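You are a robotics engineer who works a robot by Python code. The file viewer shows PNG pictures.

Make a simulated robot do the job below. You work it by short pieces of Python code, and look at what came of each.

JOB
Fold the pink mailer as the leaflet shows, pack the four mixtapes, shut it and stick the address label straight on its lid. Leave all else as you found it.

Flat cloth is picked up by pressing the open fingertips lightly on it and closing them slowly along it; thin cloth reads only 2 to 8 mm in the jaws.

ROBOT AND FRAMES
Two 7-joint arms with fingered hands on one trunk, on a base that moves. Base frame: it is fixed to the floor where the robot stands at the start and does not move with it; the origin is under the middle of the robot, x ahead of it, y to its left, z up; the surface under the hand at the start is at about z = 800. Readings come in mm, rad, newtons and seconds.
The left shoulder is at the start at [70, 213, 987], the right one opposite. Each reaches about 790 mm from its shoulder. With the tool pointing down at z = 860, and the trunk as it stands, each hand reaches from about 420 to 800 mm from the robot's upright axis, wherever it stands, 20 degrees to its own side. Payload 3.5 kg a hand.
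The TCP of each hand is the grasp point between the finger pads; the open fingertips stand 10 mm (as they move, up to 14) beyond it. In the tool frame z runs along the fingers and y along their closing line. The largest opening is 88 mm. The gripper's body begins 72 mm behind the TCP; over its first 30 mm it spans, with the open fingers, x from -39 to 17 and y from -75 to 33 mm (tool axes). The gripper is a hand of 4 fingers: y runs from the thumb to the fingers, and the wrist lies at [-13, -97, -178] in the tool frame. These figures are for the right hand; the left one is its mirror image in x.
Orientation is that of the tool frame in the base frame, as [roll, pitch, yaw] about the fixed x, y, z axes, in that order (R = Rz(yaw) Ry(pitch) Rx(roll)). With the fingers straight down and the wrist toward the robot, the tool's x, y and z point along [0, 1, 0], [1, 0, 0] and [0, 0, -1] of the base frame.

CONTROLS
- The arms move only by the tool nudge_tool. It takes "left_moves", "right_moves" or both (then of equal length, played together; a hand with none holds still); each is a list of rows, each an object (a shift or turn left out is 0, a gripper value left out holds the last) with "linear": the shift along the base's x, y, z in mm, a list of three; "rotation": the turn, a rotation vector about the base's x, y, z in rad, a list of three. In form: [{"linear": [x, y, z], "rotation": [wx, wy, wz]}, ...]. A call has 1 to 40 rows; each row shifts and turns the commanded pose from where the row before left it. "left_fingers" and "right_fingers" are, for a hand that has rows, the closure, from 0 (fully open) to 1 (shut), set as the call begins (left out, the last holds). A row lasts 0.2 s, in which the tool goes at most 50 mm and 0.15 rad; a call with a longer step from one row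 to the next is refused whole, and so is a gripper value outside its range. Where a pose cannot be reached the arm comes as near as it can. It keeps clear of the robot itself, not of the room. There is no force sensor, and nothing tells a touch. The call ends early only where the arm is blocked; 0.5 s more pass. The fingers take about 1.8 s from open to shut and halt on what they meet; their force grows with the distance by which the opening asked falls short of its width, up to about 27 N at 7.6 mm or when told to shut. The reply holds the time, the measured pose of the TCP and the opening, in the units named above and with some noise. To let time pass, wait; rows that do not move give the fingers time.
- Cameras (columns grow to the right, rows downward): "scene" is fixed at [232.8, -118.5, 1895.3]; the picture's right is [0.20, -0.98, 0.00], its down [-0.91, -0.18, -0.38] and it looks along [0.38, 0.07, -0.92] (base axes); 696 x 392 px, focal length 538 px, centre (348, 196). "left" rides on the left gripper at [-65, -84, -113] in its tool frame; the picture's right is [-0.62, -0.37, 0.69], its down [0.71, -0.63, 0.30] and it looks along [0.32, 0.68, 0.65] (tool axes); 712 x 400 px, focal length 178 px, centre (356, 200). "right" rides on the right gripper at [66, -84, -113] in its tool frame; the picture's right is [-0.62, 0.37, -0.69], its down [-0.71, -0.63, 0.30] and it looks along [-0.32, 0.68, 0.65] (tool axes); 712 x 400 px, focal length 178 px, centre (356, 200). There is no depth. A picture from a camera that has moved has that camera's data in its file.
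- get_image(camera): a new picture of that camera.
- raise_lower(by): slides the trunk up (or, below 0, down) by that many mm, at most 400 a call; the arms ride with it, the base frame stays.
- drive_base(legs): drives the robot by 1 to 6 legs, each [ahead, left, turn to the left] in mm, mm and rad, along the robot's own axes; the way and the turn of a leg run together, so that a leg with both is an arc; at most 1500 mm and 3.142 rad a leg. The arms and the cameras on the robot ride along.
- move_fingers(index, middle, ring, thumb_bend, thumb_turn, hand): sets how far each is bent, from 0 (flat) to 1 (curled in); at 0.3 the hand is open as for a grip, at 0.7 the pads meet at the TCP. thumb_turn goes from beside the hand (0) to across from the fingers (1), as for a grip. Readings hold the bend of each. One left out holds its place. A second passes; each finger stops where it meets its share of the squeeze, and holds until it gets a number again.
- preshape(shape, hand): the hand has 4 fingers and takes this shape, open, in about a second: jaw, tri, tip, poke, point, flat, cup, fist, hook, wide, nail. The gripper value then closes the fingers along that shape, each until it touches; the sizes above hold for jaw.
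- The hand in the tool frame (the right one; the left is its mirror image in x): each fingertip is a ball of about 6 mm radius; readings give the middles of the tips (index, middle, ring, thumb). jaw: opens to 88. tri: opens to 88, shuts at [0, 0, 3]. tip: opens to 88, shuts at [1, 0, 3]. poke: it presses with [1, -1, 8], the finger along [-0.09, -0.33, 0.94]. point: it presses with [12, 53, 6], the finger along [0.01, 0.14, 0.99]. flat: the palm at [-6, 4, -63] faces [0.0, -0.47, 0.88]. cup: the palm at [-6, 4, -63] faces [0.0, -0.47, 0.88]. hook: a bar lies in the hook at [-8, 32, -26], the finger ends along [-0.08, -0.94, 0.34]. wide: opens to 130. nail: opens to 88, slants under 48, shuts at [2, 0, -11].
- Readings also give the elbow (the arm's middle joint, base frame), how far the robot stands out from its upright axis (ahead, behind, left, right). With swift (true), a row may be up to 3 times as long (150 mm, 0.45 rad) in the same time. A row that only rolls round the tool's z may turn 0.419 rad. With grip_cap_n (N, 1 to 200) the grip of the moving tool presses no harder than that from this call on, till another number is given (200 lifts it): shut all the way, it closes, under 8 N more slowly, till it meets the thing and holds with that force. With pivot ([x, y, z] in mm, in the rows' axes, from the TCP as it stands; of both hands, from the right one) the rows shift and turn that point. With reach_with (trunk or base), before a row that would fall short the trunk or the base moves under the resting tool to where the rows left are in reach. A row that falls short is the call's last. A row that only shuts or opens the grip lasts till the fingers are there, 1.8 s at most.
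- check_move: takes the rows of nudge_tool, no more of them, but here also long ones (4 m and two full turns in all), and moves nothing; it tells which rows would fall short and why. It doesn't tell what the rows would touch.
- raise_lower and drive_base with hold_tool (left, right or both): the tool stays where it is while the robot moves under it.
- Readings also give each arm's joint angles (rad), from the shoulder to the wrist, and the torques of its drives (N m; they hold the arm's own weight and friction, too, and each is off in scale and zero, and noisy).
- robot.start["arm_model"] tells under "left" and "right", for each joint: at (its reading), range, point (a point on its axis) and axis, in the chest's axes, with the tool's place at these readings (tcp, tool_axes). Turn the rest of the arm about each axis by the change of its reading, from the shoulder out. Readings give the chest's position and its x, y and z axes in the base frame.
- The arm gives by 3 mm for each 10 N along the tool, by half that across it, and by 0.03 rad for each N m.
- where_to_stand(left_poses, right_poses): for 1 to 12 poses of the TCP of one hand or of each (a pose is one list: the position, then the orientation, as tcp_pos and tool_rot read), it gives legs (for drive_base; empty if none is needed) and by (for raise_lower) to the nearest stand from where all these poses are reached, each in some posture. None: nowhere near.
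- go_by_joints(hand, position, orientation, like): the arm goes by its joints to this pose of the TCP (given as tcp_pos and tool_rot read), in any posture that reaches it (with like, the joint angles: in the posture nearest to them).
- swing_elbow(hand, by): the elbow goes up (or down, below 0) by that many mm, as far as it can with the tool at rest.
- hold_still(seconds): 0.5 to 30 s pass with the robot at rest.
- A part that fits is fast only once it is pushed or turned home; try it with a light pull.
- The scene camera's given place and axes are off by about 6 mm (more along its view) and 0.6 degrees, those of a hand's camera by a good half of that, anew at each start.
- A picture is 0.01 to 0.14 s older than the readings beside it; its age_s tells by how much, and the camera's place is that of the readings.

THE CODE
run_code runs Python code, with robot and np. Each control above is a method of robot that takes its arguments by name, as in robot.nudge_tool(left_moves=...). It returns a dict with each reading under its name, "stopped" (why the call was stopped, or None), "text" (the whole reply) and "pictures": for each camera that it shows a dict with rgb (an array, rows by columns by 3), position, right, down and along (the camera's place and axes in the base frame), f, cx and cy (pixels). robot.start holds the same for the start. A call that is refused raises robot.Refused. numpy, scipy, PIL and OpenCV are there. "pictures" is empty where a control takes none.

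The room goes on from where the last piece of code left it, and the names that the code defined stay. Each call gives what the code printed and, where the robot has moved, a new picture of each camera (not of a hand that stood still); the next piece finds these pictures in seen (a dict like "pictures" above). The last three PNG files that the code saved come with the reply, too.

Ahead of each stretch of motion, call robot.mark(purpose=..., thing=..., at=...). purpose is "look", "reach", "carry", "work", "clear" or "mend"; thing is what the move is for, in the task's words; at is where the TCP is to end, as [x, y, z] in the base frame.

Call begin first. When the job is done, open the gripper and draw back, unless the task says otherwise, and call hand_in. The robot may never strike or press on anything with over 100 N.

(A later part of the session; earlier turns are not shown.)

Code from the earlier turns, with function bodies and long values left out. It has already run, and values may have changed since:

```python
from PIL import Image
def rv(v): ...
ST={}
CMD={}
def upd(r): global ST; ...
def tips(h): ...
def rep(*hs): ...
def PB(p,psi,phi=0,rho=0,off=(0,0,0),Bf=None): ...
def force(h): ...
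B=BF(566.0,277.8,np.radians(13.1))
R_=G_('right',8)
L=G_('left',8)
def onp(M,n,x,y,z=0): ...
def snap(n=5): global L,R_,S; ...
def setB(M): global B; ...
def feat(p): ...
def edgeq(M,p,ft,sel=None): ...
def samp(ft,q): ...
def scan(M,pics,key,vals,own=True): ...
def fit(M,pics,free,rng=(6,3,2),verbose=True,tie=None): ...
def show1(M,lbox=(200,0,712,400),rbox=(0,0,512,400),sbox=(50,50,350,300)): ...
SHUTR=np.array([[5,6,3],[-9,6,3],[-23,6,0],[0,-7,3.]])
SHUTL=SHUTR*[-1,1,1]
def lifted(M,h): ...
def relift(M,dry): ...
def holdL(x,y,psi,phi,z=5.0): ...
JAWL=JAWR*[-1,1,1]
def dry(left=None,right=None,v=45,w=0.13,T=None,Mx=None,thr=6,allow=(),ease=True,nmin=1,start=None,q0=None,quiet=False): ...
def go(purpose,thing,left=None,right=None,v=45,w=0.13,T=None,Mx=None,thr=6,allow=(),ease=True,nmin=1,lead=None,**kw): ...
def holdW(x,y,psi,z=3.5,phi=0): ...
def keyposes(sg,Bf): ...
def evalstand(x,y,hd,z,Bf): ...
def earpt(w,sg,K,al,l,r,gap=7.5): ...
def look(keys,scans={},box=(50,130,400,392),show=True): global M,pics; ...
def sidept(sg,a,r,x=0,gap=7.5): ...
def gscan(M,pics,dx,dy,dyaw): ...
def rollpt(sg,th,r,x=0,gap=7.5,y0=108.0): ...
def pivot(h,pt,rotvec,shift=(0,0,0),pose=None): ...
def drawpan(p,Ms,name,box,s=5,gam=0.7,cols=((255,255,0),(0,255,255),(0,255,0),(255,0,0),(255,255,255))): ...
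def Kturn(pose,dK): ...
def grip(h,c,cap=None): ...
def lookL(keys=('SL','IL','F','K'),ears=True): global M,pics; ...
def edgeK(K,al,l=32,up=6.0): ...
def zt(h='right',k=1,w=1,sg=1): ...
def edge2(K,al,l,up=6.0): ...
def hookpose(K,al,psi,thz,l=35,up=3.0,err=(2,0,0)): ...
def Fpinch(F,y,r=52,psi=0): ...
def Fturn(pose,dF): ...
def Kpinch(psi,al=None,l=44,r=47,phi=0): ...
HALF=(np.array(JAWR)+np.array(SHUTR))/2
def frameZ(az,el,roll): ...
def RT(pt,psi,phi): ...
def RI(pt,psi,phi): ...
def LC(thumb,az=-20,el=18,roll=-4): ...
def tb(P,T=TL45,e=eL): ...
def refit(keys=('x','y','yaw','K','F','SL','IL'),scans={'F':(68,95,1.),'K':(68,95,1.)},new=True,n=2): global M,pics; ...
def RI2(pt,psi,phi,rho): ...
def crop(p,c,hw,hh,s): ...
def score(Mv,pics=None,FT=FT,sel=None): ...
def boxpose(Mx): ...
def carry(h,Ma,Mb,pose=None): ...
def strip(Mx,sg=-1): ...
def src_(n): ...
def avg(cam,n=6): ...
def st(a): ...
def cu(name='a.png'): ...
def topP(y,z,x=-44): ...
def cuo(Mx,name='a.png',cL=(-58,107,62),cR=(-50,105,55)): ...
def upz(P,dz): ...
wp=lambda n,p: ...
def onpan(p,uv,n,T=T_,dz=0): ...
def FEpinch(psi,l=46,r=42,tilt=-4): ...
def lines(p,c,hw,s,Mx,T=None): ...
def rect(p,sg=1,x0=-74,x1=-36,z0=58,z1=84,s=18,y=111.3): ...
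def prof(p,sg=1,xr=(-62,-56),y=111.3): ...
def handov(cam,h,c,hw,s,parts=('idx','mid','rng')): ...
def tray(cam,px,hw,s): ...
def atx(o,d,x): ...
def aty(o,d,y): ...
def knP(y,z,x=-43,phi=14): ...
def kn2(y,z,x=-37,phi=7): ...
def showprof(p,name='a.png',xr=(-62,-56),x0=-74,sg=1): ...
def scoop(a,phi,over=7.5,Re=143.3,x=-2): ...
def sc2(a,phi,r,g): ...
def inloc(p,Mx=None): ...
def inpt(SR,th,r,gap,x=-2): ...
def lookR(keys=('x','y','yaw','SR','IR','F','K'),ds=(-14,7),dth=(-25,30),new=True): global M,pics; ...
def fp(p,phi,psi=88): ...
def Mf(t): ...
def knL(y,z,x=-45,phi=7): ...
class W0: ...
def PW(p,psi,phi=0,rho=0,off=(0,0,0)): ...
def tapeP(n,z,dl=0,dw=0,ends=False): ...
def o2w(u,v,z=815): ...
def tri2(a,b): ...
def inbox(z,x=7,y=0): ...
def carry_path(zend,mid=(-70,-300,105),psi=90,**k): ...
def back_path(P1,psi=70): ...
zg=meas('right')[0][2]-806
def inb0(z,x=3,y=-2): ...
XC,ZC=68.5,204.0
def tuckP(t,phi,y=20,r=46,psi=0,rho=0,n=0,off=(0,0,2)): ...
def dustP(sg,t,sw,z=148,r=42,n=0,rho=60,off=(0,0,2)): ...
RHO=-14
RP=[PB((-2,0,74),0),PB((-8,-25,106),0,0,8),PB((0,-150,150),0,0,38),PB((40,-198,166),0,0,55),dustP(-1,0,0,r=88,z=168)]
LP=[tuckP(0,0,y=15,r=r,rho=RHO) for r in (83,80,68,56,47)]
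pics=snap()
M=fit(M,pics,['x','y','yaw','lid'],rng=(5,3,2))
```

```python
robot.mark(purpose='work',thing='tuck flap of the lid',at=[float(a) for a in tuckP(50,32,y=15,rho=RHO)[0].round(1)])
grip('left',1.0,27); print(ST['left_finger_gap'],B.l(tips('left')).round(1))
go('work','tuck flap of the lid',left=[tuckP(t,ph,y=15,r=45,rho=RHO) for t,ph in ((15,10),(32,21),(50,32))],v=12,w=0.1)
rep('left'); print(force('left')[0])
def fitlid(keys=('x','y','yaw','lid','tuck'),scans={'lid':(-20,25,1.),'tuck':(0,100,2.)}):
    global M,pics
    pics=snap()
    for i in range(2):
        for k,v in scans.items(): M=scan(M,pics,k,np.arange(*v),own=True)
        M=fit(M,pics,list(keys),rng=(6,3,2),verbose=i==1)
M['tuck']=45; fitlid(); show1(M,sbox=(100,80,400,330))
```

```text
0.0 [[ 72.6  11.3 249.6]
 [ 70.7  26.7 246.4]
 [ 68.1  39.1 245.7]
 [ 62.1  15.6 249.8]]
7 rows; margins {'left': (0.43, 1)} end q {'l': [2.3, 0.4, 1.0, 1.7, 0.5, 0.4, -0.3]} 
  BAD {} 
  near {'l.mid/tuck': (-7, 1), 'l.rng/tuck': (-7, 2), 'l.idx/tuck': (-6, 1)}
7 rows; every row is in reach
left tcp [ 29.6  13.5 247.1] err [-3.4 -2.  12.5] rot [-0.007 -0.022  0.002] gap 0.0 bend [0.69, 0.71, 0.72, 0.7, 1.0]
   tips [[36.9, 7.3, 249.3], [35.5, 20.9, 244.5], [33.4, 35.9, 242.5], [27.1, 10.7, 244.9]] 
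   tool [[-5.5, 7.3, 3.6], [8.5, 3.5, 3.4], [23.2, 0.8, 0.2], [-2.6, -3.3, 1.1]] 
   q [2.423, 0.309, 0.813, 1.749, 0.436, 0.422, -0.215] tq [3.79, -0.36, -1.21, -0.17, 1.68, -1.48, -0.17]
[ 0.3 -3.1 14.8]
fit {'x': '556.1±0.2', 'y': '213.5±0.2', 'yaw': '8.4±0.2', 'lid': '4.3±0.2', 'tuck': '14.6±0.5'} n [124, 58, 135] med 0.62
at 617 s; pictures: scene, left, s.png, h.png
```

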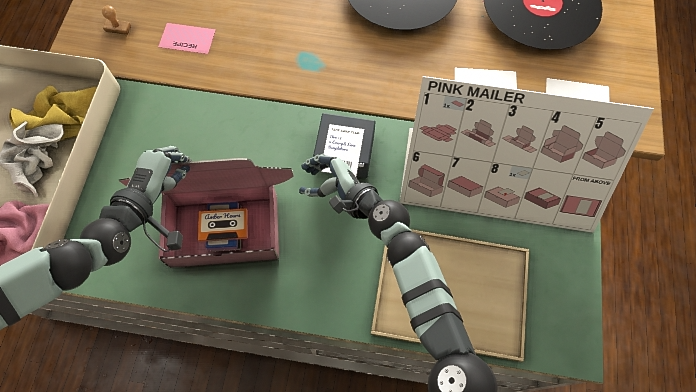

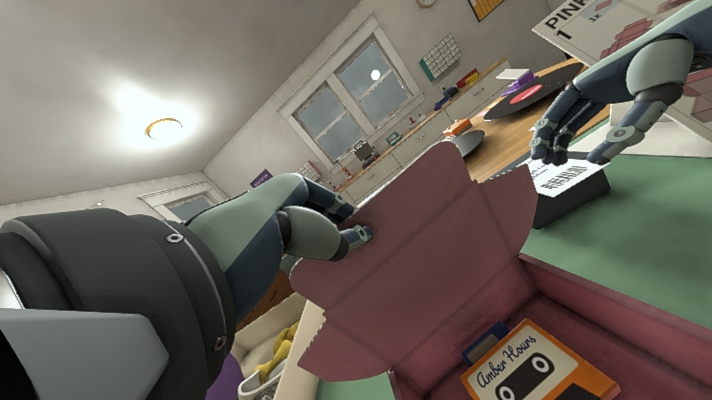

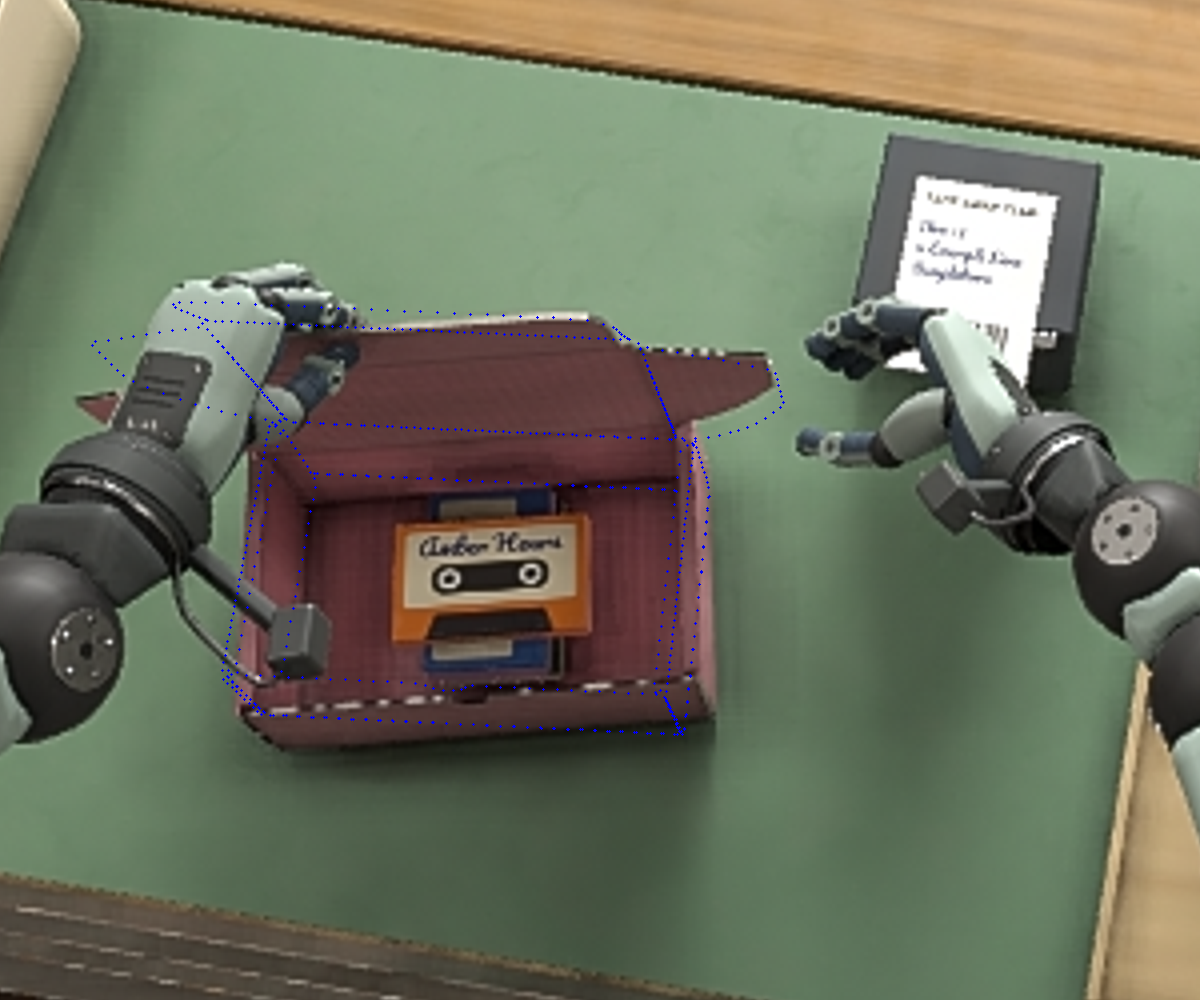

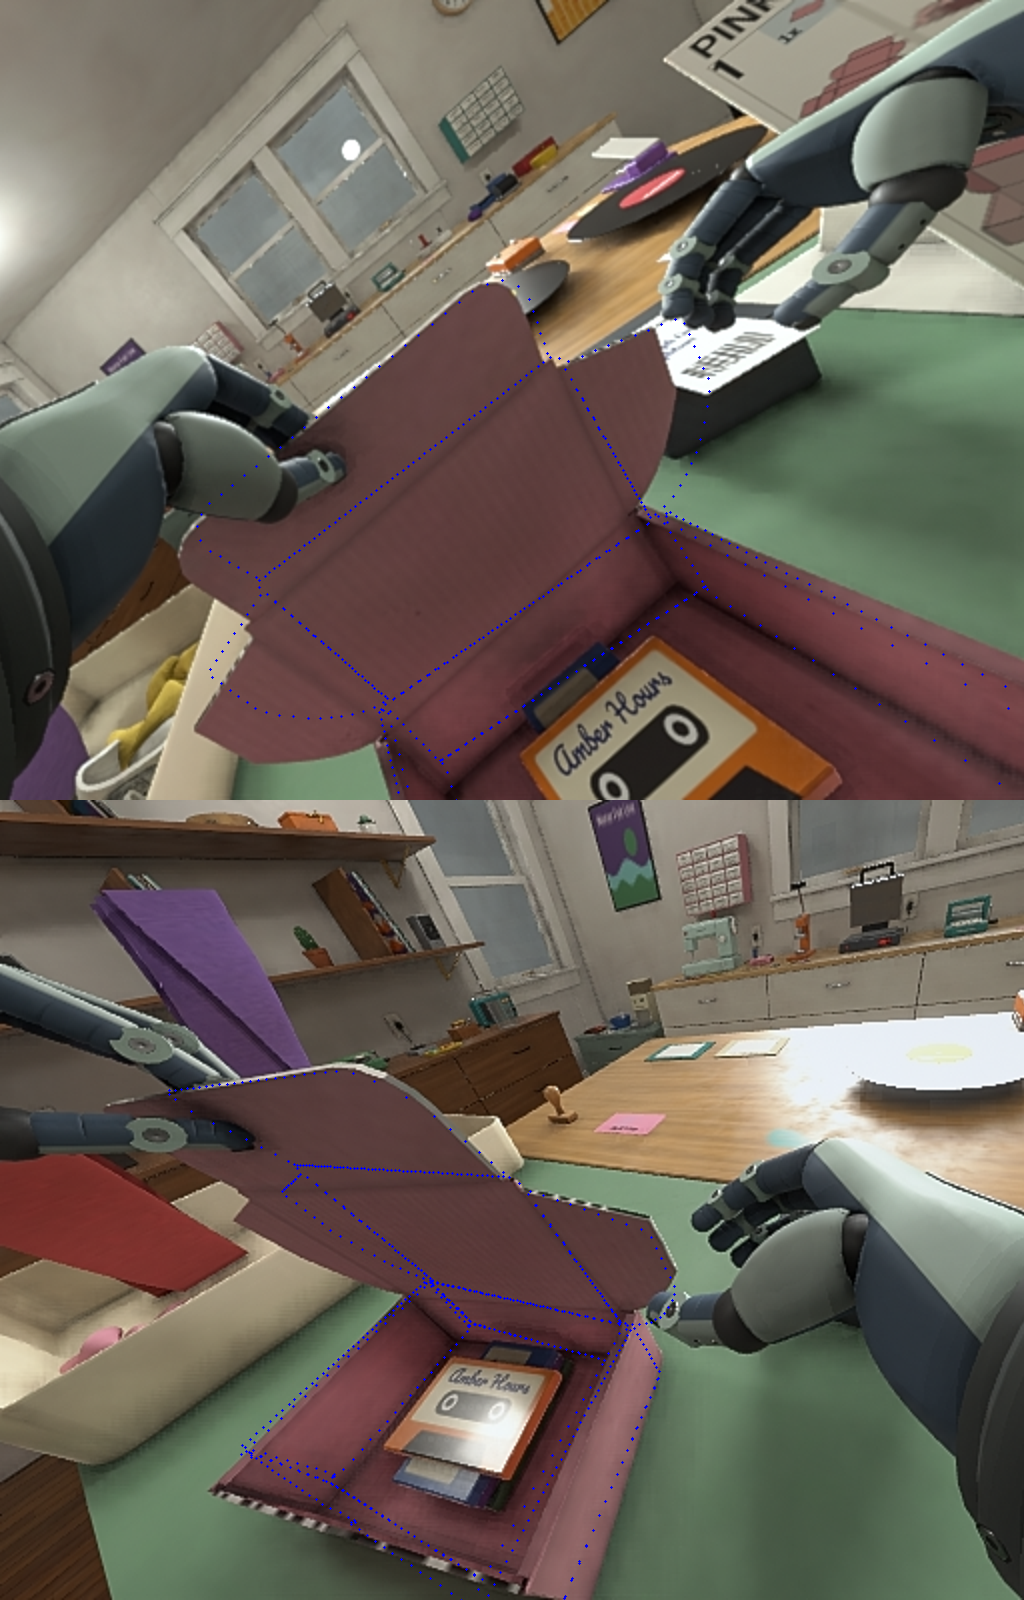

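```python
M.update(x=552,y=212,yaw=14,lid=9,tuck=14)
M=gscan(M,pics,np.arange(-8,9,2.),np.arange(-8,9,2.),np.arange(-3,3.1,1.))
for i in range(2):
    M=scan(M,pics,'lid',np.arange(-5,25,1.),own=True); M=scan(M,pics,'tuck',np.arange(0,50,1.),own=True)
    M=fit(M,pics,['x','y','yaw','K','lid','tuck','dL','dR'],rng=(5,3,2),verbose=i==1)
setB(M); rep('left'); print(force('left')[0]); print(B.l(onp(M,'lid',271,0)),B.l(onp(M,'tuck',332,0)))
show1(M,sbox=(100,80,400,330))
```

```text
fit {'x': '554.2±0.1', 'y': '206.5±0.1', 'yaw': '16.2±0.1', 'K': '86.8±0.3', 'lid': '6.5±0.5', 'tuck': '43.1±0.4', 'dL': '7.6±0.6', 'dR': '7.7±0.6'} n [294, 102, 336] med 0.61
left tcp [ 38.8  23.1 247.1] err [-3.7 -1.3 12.5] rot [-0.012 -0.02   0.002] gap 0.0 bend [0.69, 0.71, 0.72, 0.7, 1.0]
   tips [[44.8, 15.6, 249.3], [46.0, 29.2, 244.5], [46.9, 44.3, 242.5], [35.8, 20.8, 244.9]] 
   tool [[-5.5, 7.3, 3.6], [8.5, 3.5, 3.4], [23.2, 0.8, 0.2], [-2.6, -3.3, 1.1]] 
   q [2.423, 0.309, 0.813, 1.749, 0.436, 0.422, -0.215] tq [3.79, -0.36, -1.21, -0.17, 1.68, -1.48, -0.17]
[-0.3 -3.1 14.8]
[ 6.46376910e+01 -1.36621704e-14  2.04171192e+02] [2.04518647e+01 2.31183916e-14 2.46226070e+02]
at 617 s; pictures: s.png, h.png
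```

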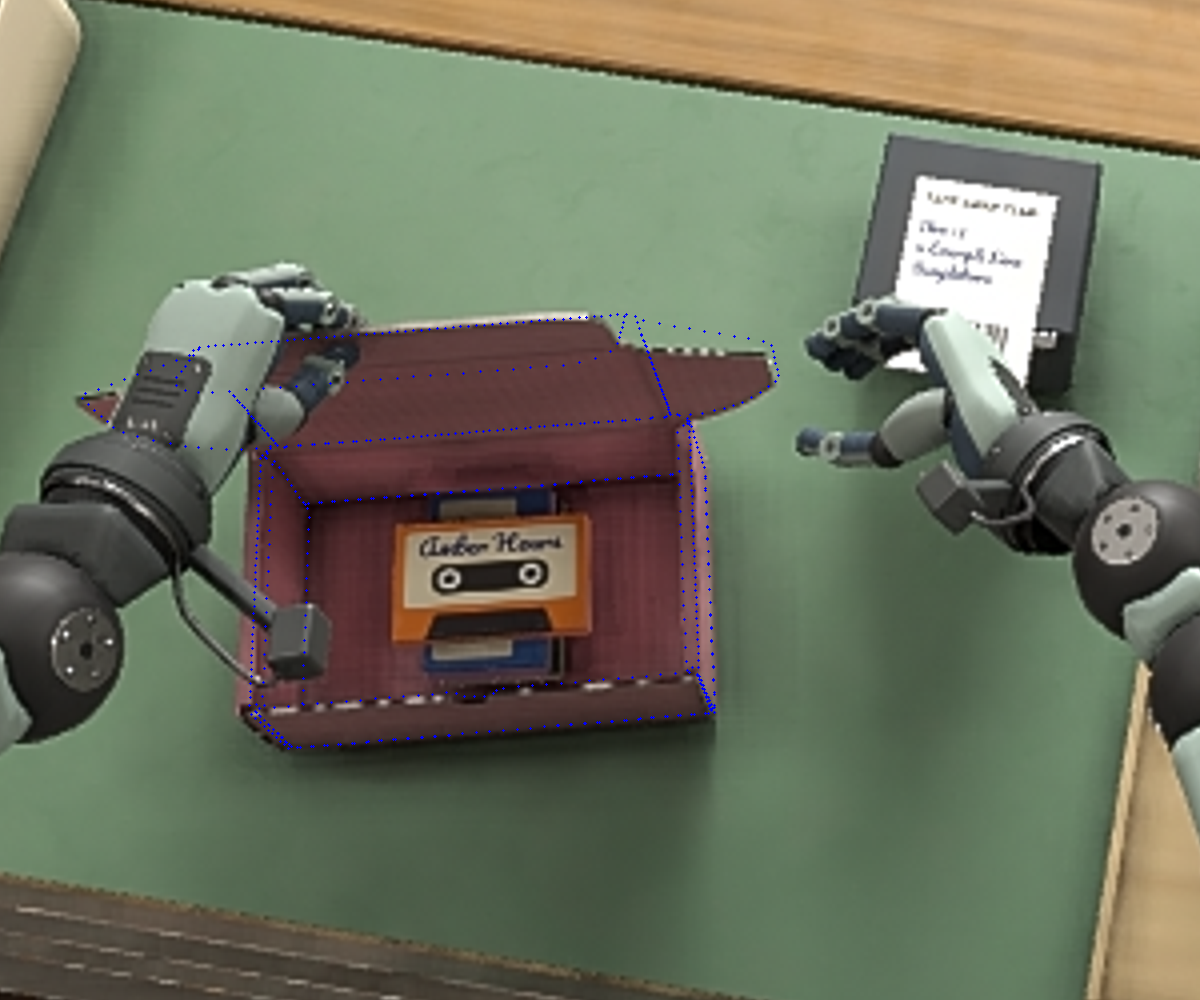

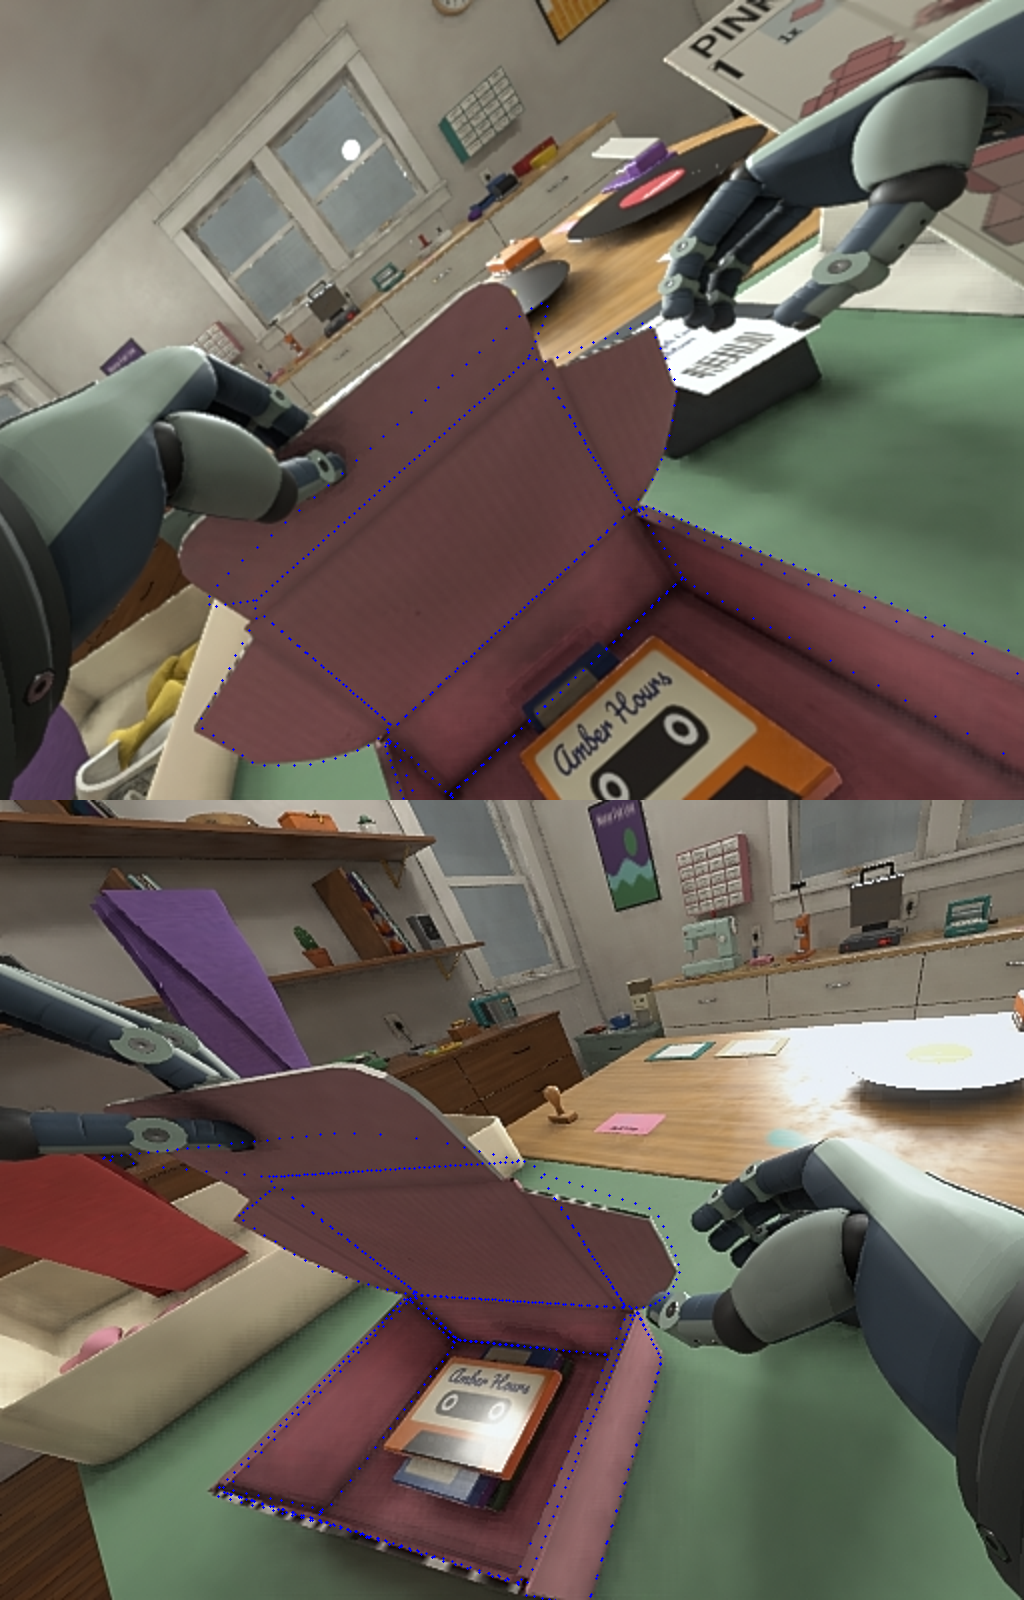

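```python
def scan2(M,pics,k1,r1,k2,r2):
    FT=[feat(p) for p in pics]; best=None
    for a in r1:
        for b in r2:
            Mv={**M,k1:float(a),k2:float(b)}; t=0
            for p,ft in zip(pics,FT):
                vis,u,nn=edgeq(Mv,p,ft); A_=samp(ft,u[vis]-2.5*nn[vis]); B_=samp(ft,u[vis]+2.5*nn[vis]); t+=(np.minimum(np.linalg.norm(A_-B_,axis=1),0.8)*(A_[:,0]>0.25)).sum()
            if best is None or t>best[0]: best=(t,Mv)
    return best[1]
M.update(dL=0,dR=0,K=89)
M=scan2(M,pics,'lid',np.arange(0,20,1.),'tuck',np.arange(0,40,2.)); M=fit(M,pics,['x','y','yaw','K','lid','tuck','dL','dR'],rng=(4,2)); setB(M)
Pc=B.l(CMD['left'][0]+CMD['left'][1]@np.array([0,0,2.])); print(Pc)
R50=CMD['left'][1]
def tuckQ(t,dphi,r=43):
    a=np.radians(t); R=rv(B.R@np.array([0,-1.,0])*np.radians(dphi))@R50
    return B.w((XC-r*np.sin(a),Pc[1],ZC+r*np.cos(a)))-R@np.array([0,0,2.]),R
go('work','tuck flap of the lid',left=[tuckQ(56,8),tuckQ(68,17)],v=8,w=0.08)
rep('left'); print(force('left')[0])
pics=snap(); M=scan2(M,pics,'lid',np.arange(-15,20,1.5),'tuck',np.arange(10,100,3.)); M=fit(M,pics,['x','y','yaw','K','lid','tuck'],rng=(5,3,2)); show1(M,sbox=(100,80,400,330))
```

```text
fit {'x': '554.1±0.1', 'y': '206.9±0.1', 'yaw': '16.2±0.1', 'K': '88.8±0.3', 'lid': '10.7±0.4', 'tuck': '-0.1±0.7', 'dL': '-2.3±0.4', 'dR': '0.3±0.6'} n [272, 128, 373] med 0.61
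[ 43.39983744  23.31863679 232.92544244]
5 rows; margins {'left': (0.59, 1)} end q {'l': [2.3, 0.4, 0.8, 1.9, 0.2, 0.9, -0.5]} 
  BAD {} 
  near {'l.mid/tuck': (-8, 3), 'l.idx/tuck': (-7, 2), 'l.rng/tuck': (-7, 2), 'l.thumb/tuck': (0, 1)}
5 rows; every row is in reach
left tcp [ 22.5  23.9 236. ] err [-4.8 -0.1 14.6] rot [-0.015 -0.025 -0.004] gap 0.0 bend [0.66, 0.7, 0.71, 0.73, 1.0]
   tips [[29.1, 17.5, 240.5], [30.6, 27.8, 238.0], [33.4, 44.5, 234.5], [21.1, 20.1, 236.1]] 
   tool [[-4.0, 8.6, 4.0], [6.4, 6.0, 3.0], [23.2, 2.4, 1.3], [-4.0, -0.2, 0.3]] 
   q [2.398, 0.293, 0.698, 1.948, 0.216, 0.908, -0.36] tq [0.32, -1.15, -2.97, 1.09, 2.2, -2.95, -0.21]
[-6.4  0.1 22.6]
fit {'x': '556.6±0.2', 'y': '206.2±0.1', 'yaw': '15.7±0.1', 'K': '90.8±0.4', 'lid': '11.0±0.6', 'tuck': '17.4±0.5'} n [300, 62, 295] med 0.58
at 618 s; pictures: scene, left, s.png, h.png
```

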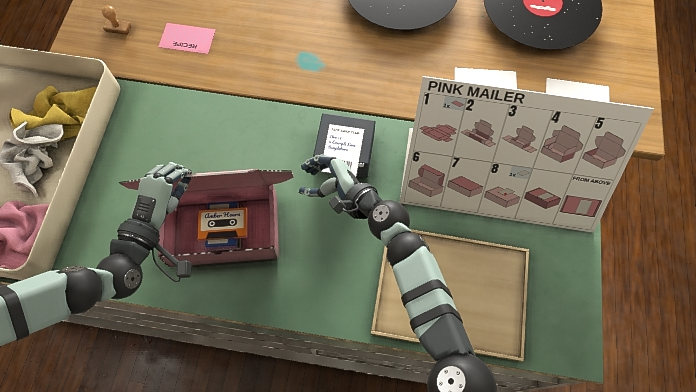

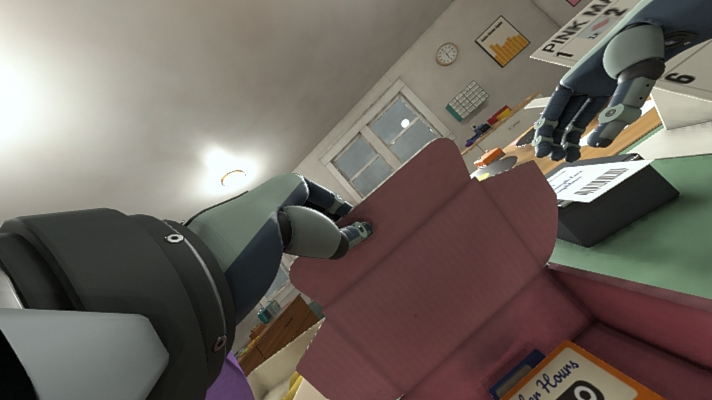

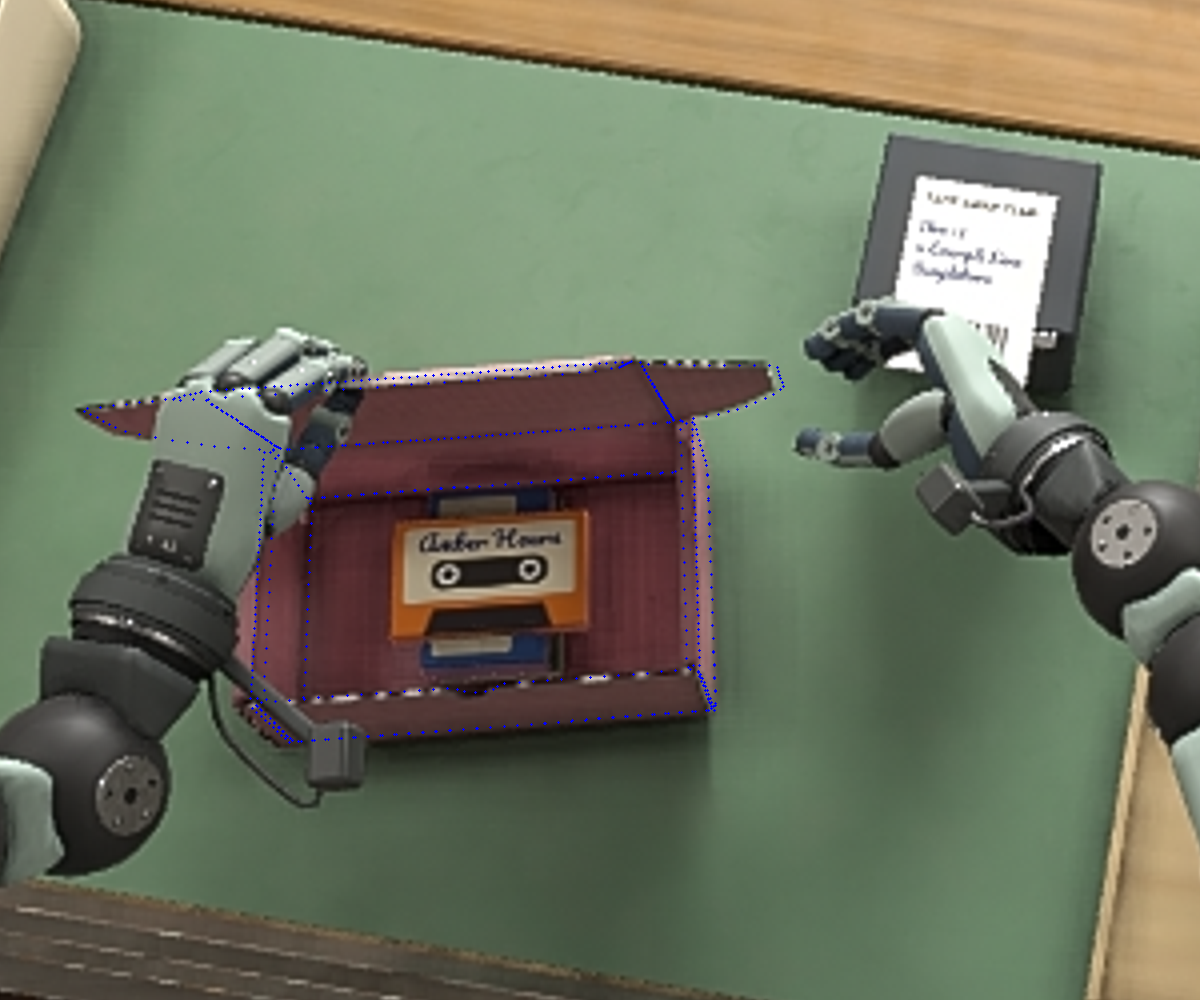

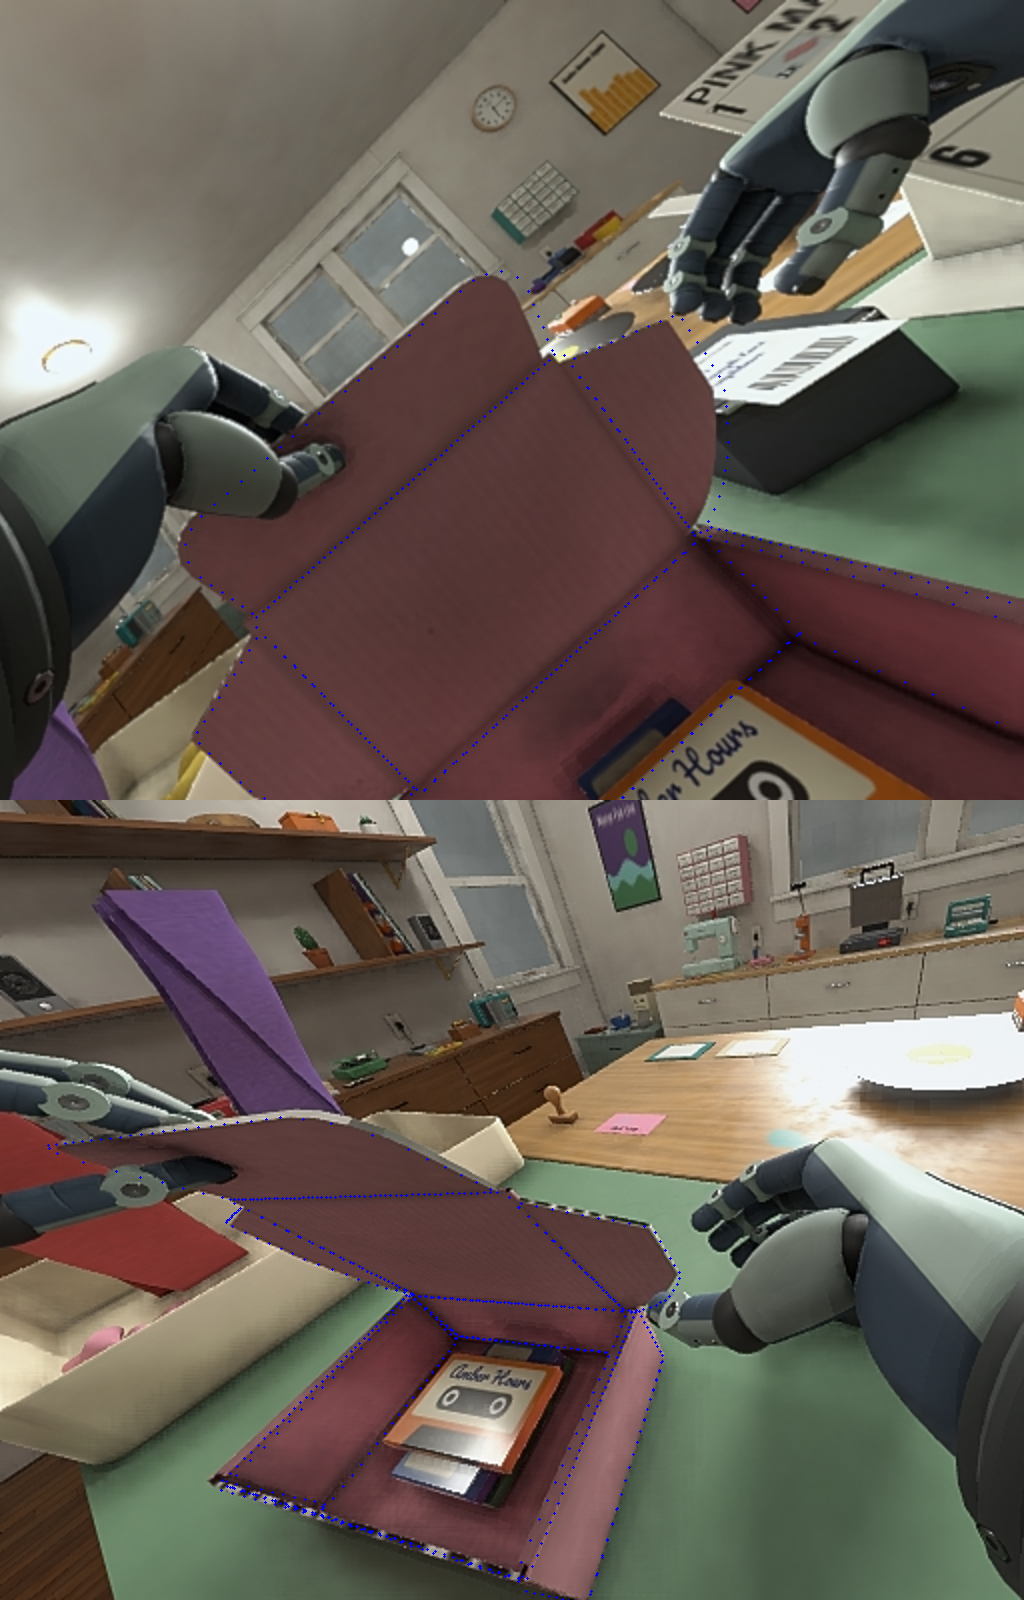

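```python
setB(M)
go('work','tuck flap of the lid',left=[tuckQ(70,25,r=41),tuckQ(76,32,r=40)],v=8,w=0.07)
rep('left'); print(force('left')[0])
pics=snap(); M=scan2(M,pics,'lid',np.arange(-15,20,1.5),'tuck',np.arange(10,100,3.)); M=fit(M,pics,['x','y','yaw','K','lid','tuck'],rng=(5,3,2)); show1(M,sbox=(100,80,400,330))
```

```text
5 rows; margins {'left': (0.53, 5)} end q {'l': [2.3, 0.1, 0.4, 1.9, -0.4, 1.2, -0.8]} 
  BAD {} 
  near {'l.idx/tuck': (-7, 5), 'l.rng/tuck': (-7, 5), 'l.mid/tuck': (-5, 5), 'l.thumb/tuck': (-4, 2)}
5 rows; every row is in reach
left tcp [ 26.2  26.  224.4] err [-1.8  2.   9.8] rot [-0.008 -0.017  0.003] gap 0.0 bend [0.66, 0.69, 0.7, 0.73, 1.0]
   tips [[31.6, 19.7, 230.4], [34.6, 30.4, 228.8], [38.2, 47.8, 227.0], [24.7, 22.9, 223.6]] 
   tool [[-4.0, 8.6, 4.0], [7.1, 6.7, 3.6], [24.6, 4.0, 1.6], [-3.4, -0.9, 0.1]] 
   q [2.374, 0.045, 0.358, 1.937, -0.318, 1.255, -0.553] tq [4.07, -0.3, -0.52, 0.22, 0.66, -1.72, 0.05]
[-5.3  2.4 15.5]
fit {'x': '557.7±0.1', 'y': '206.9±0.1', 'yaw': '16.0±0.0', 'K': '89.6±0.4', 'lid': '4.6±0.6', 'tuck': '55.0±0.3'} n [241, 83, 402] med 0.52
at 620 s; pictures: scene, left, s.png, h.png
```

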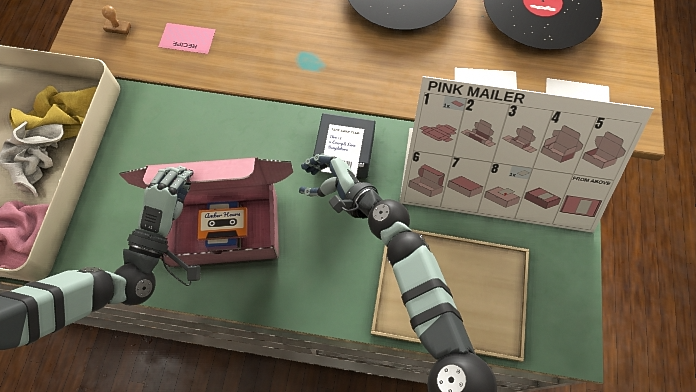

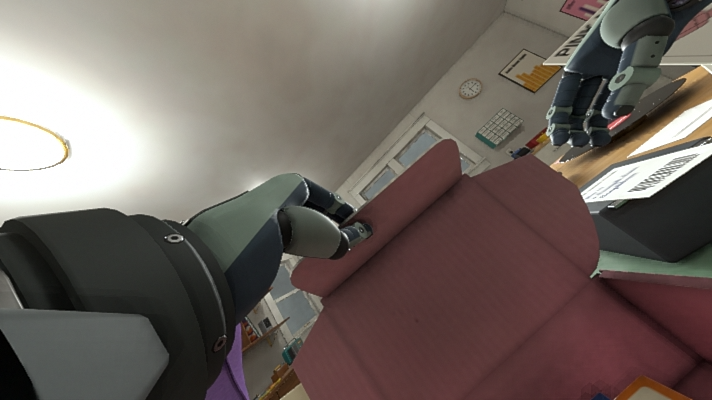

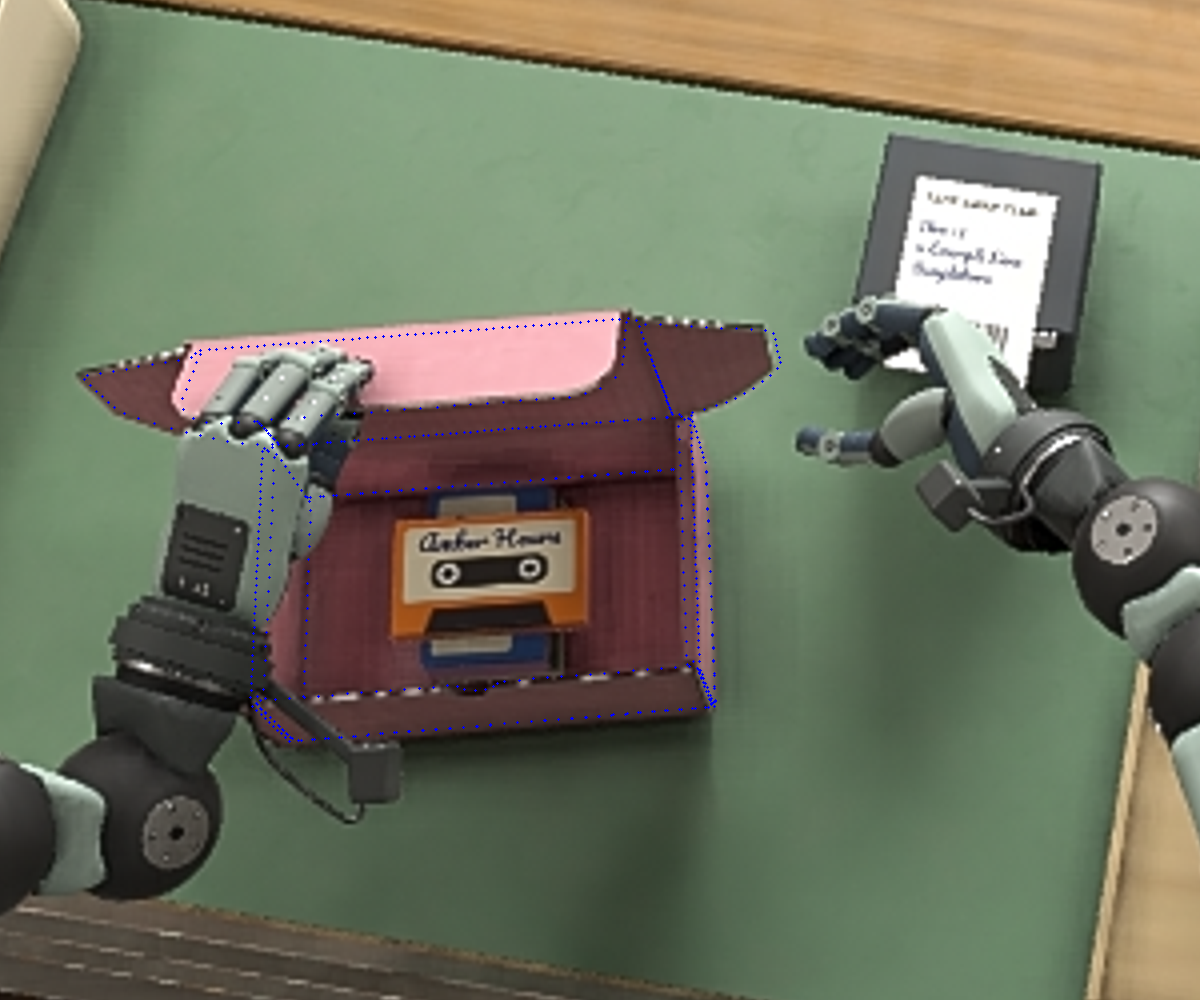

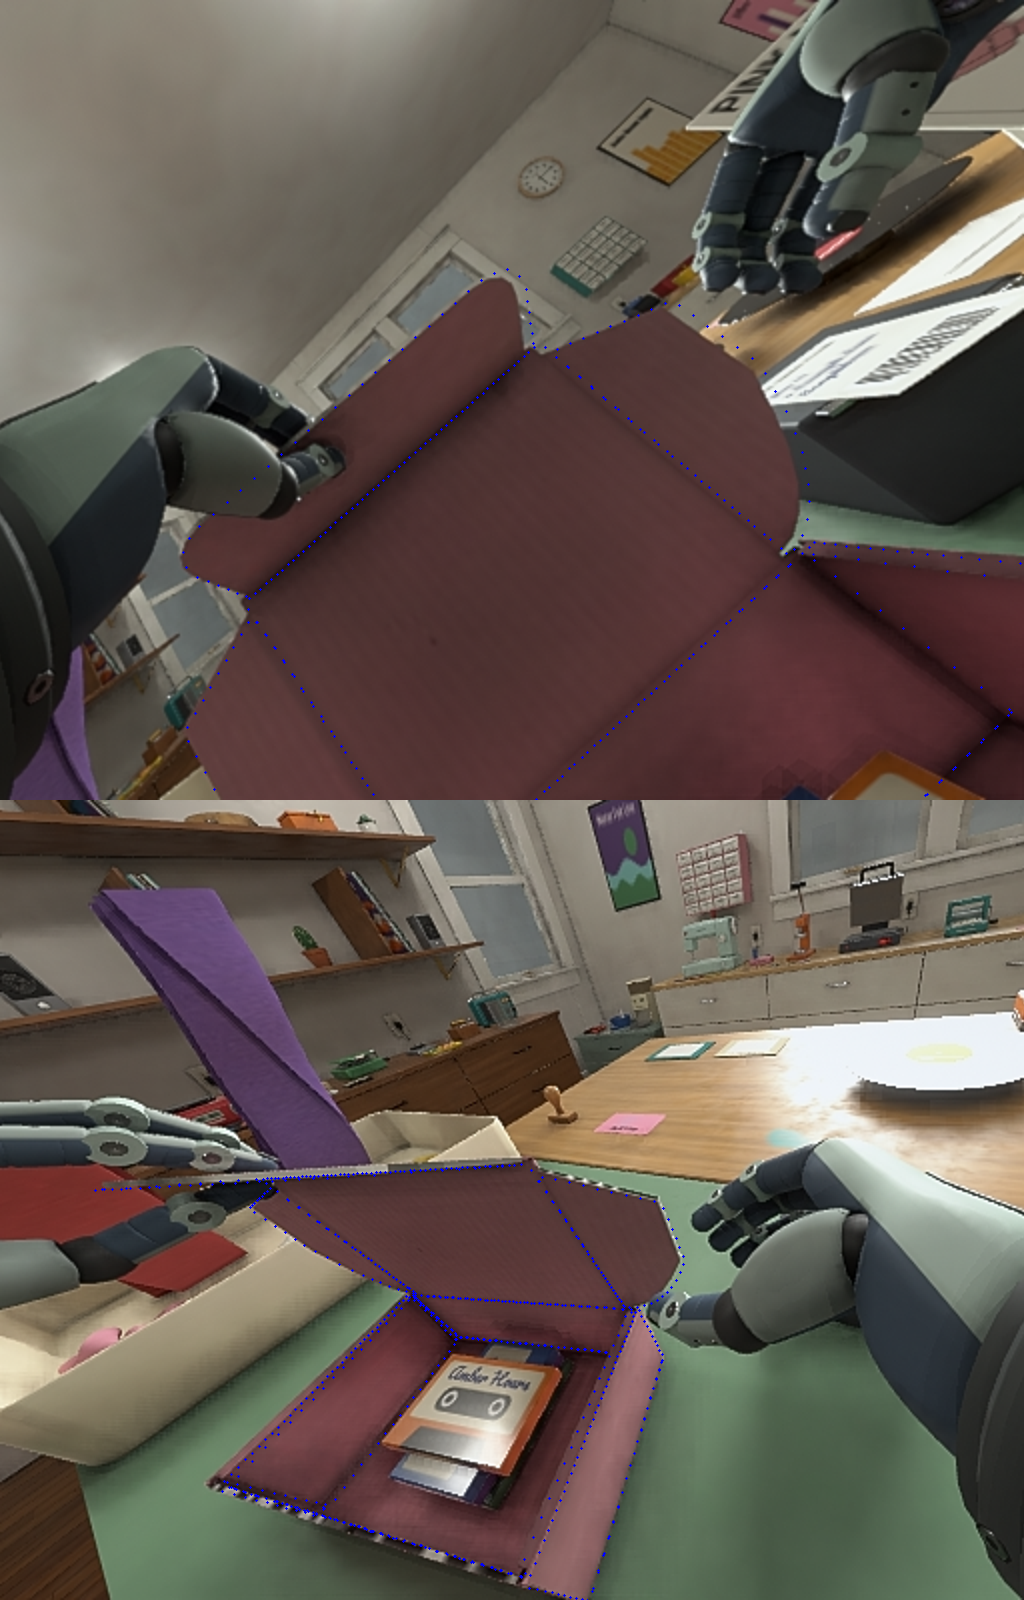

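```python
setB(M)
go('work','tuck flap of the lid',left=[tuckQ(88,39,r=40),tuckQ(102,46,r=40)],v=8,w=0.07)
rep('left'); print(force('left')[0])
pics=snap(); M=scan2(M,pics,'lid',np.arange(-15,20,1.5),'tuck',np.arange(50,125,3.)); M=fit(M,pics,['x','y','yaw','K','lid','tuck'],rng=(5,3,2)); show1(M,sbox=(100,80,400,330))
```

```text
4 rows; margins {'left': (0.11, 4)} end q {'l': [2.2, -0.3, 0.0, 1.8, -0.6, 1.6, -0.5]} 
  BAD {} 
  near {'l.rng/tuck': (-8, 3), 'l.idx/tuck': (-7, 1), 'l.mid/tuck': (-7, 1)}
4 rows; every row is in reach
left tcp [ 25.3  25.1 204.2] err [-2.3  1.1  8. ] rot [-0.    -0.021  0.007] gap 0.0 bend [0.67, 0.68, 0.7, 0.72, 1.0]
   tips [[28.3, 17.8, 210.8], [34.6, 33.4, 211.2], [35.4, 47.2, 211.1], [25.2, 22.5, 200.1]] 
   tool [[-5.1, 8.1, 3.7], [11.7, 7.1, 4.2], [24.8, 5.0, 0.5], [-2.8, -3.6, 1.7]] 
   q [2.258, -0.293, 0.059, 1.848, -0.471, 1.614, -0.424] tq [5.38, 3.18, -1.41, 0.25, 0.1, -1.58, 0.13]
[-4.5 -0.9 14.1]
fit {'x': '556.9±0.1', 'y': '206.4±0.1', 'yaw': '15.9±0.1', 'K': '91.2±0.2', 'lid': '-2.5±0.4', 'tuck': '90.6±0.2'} n [310, 80, 391] med 0.55
at 621 s; pictures: scene, left, s.png, h.png
```

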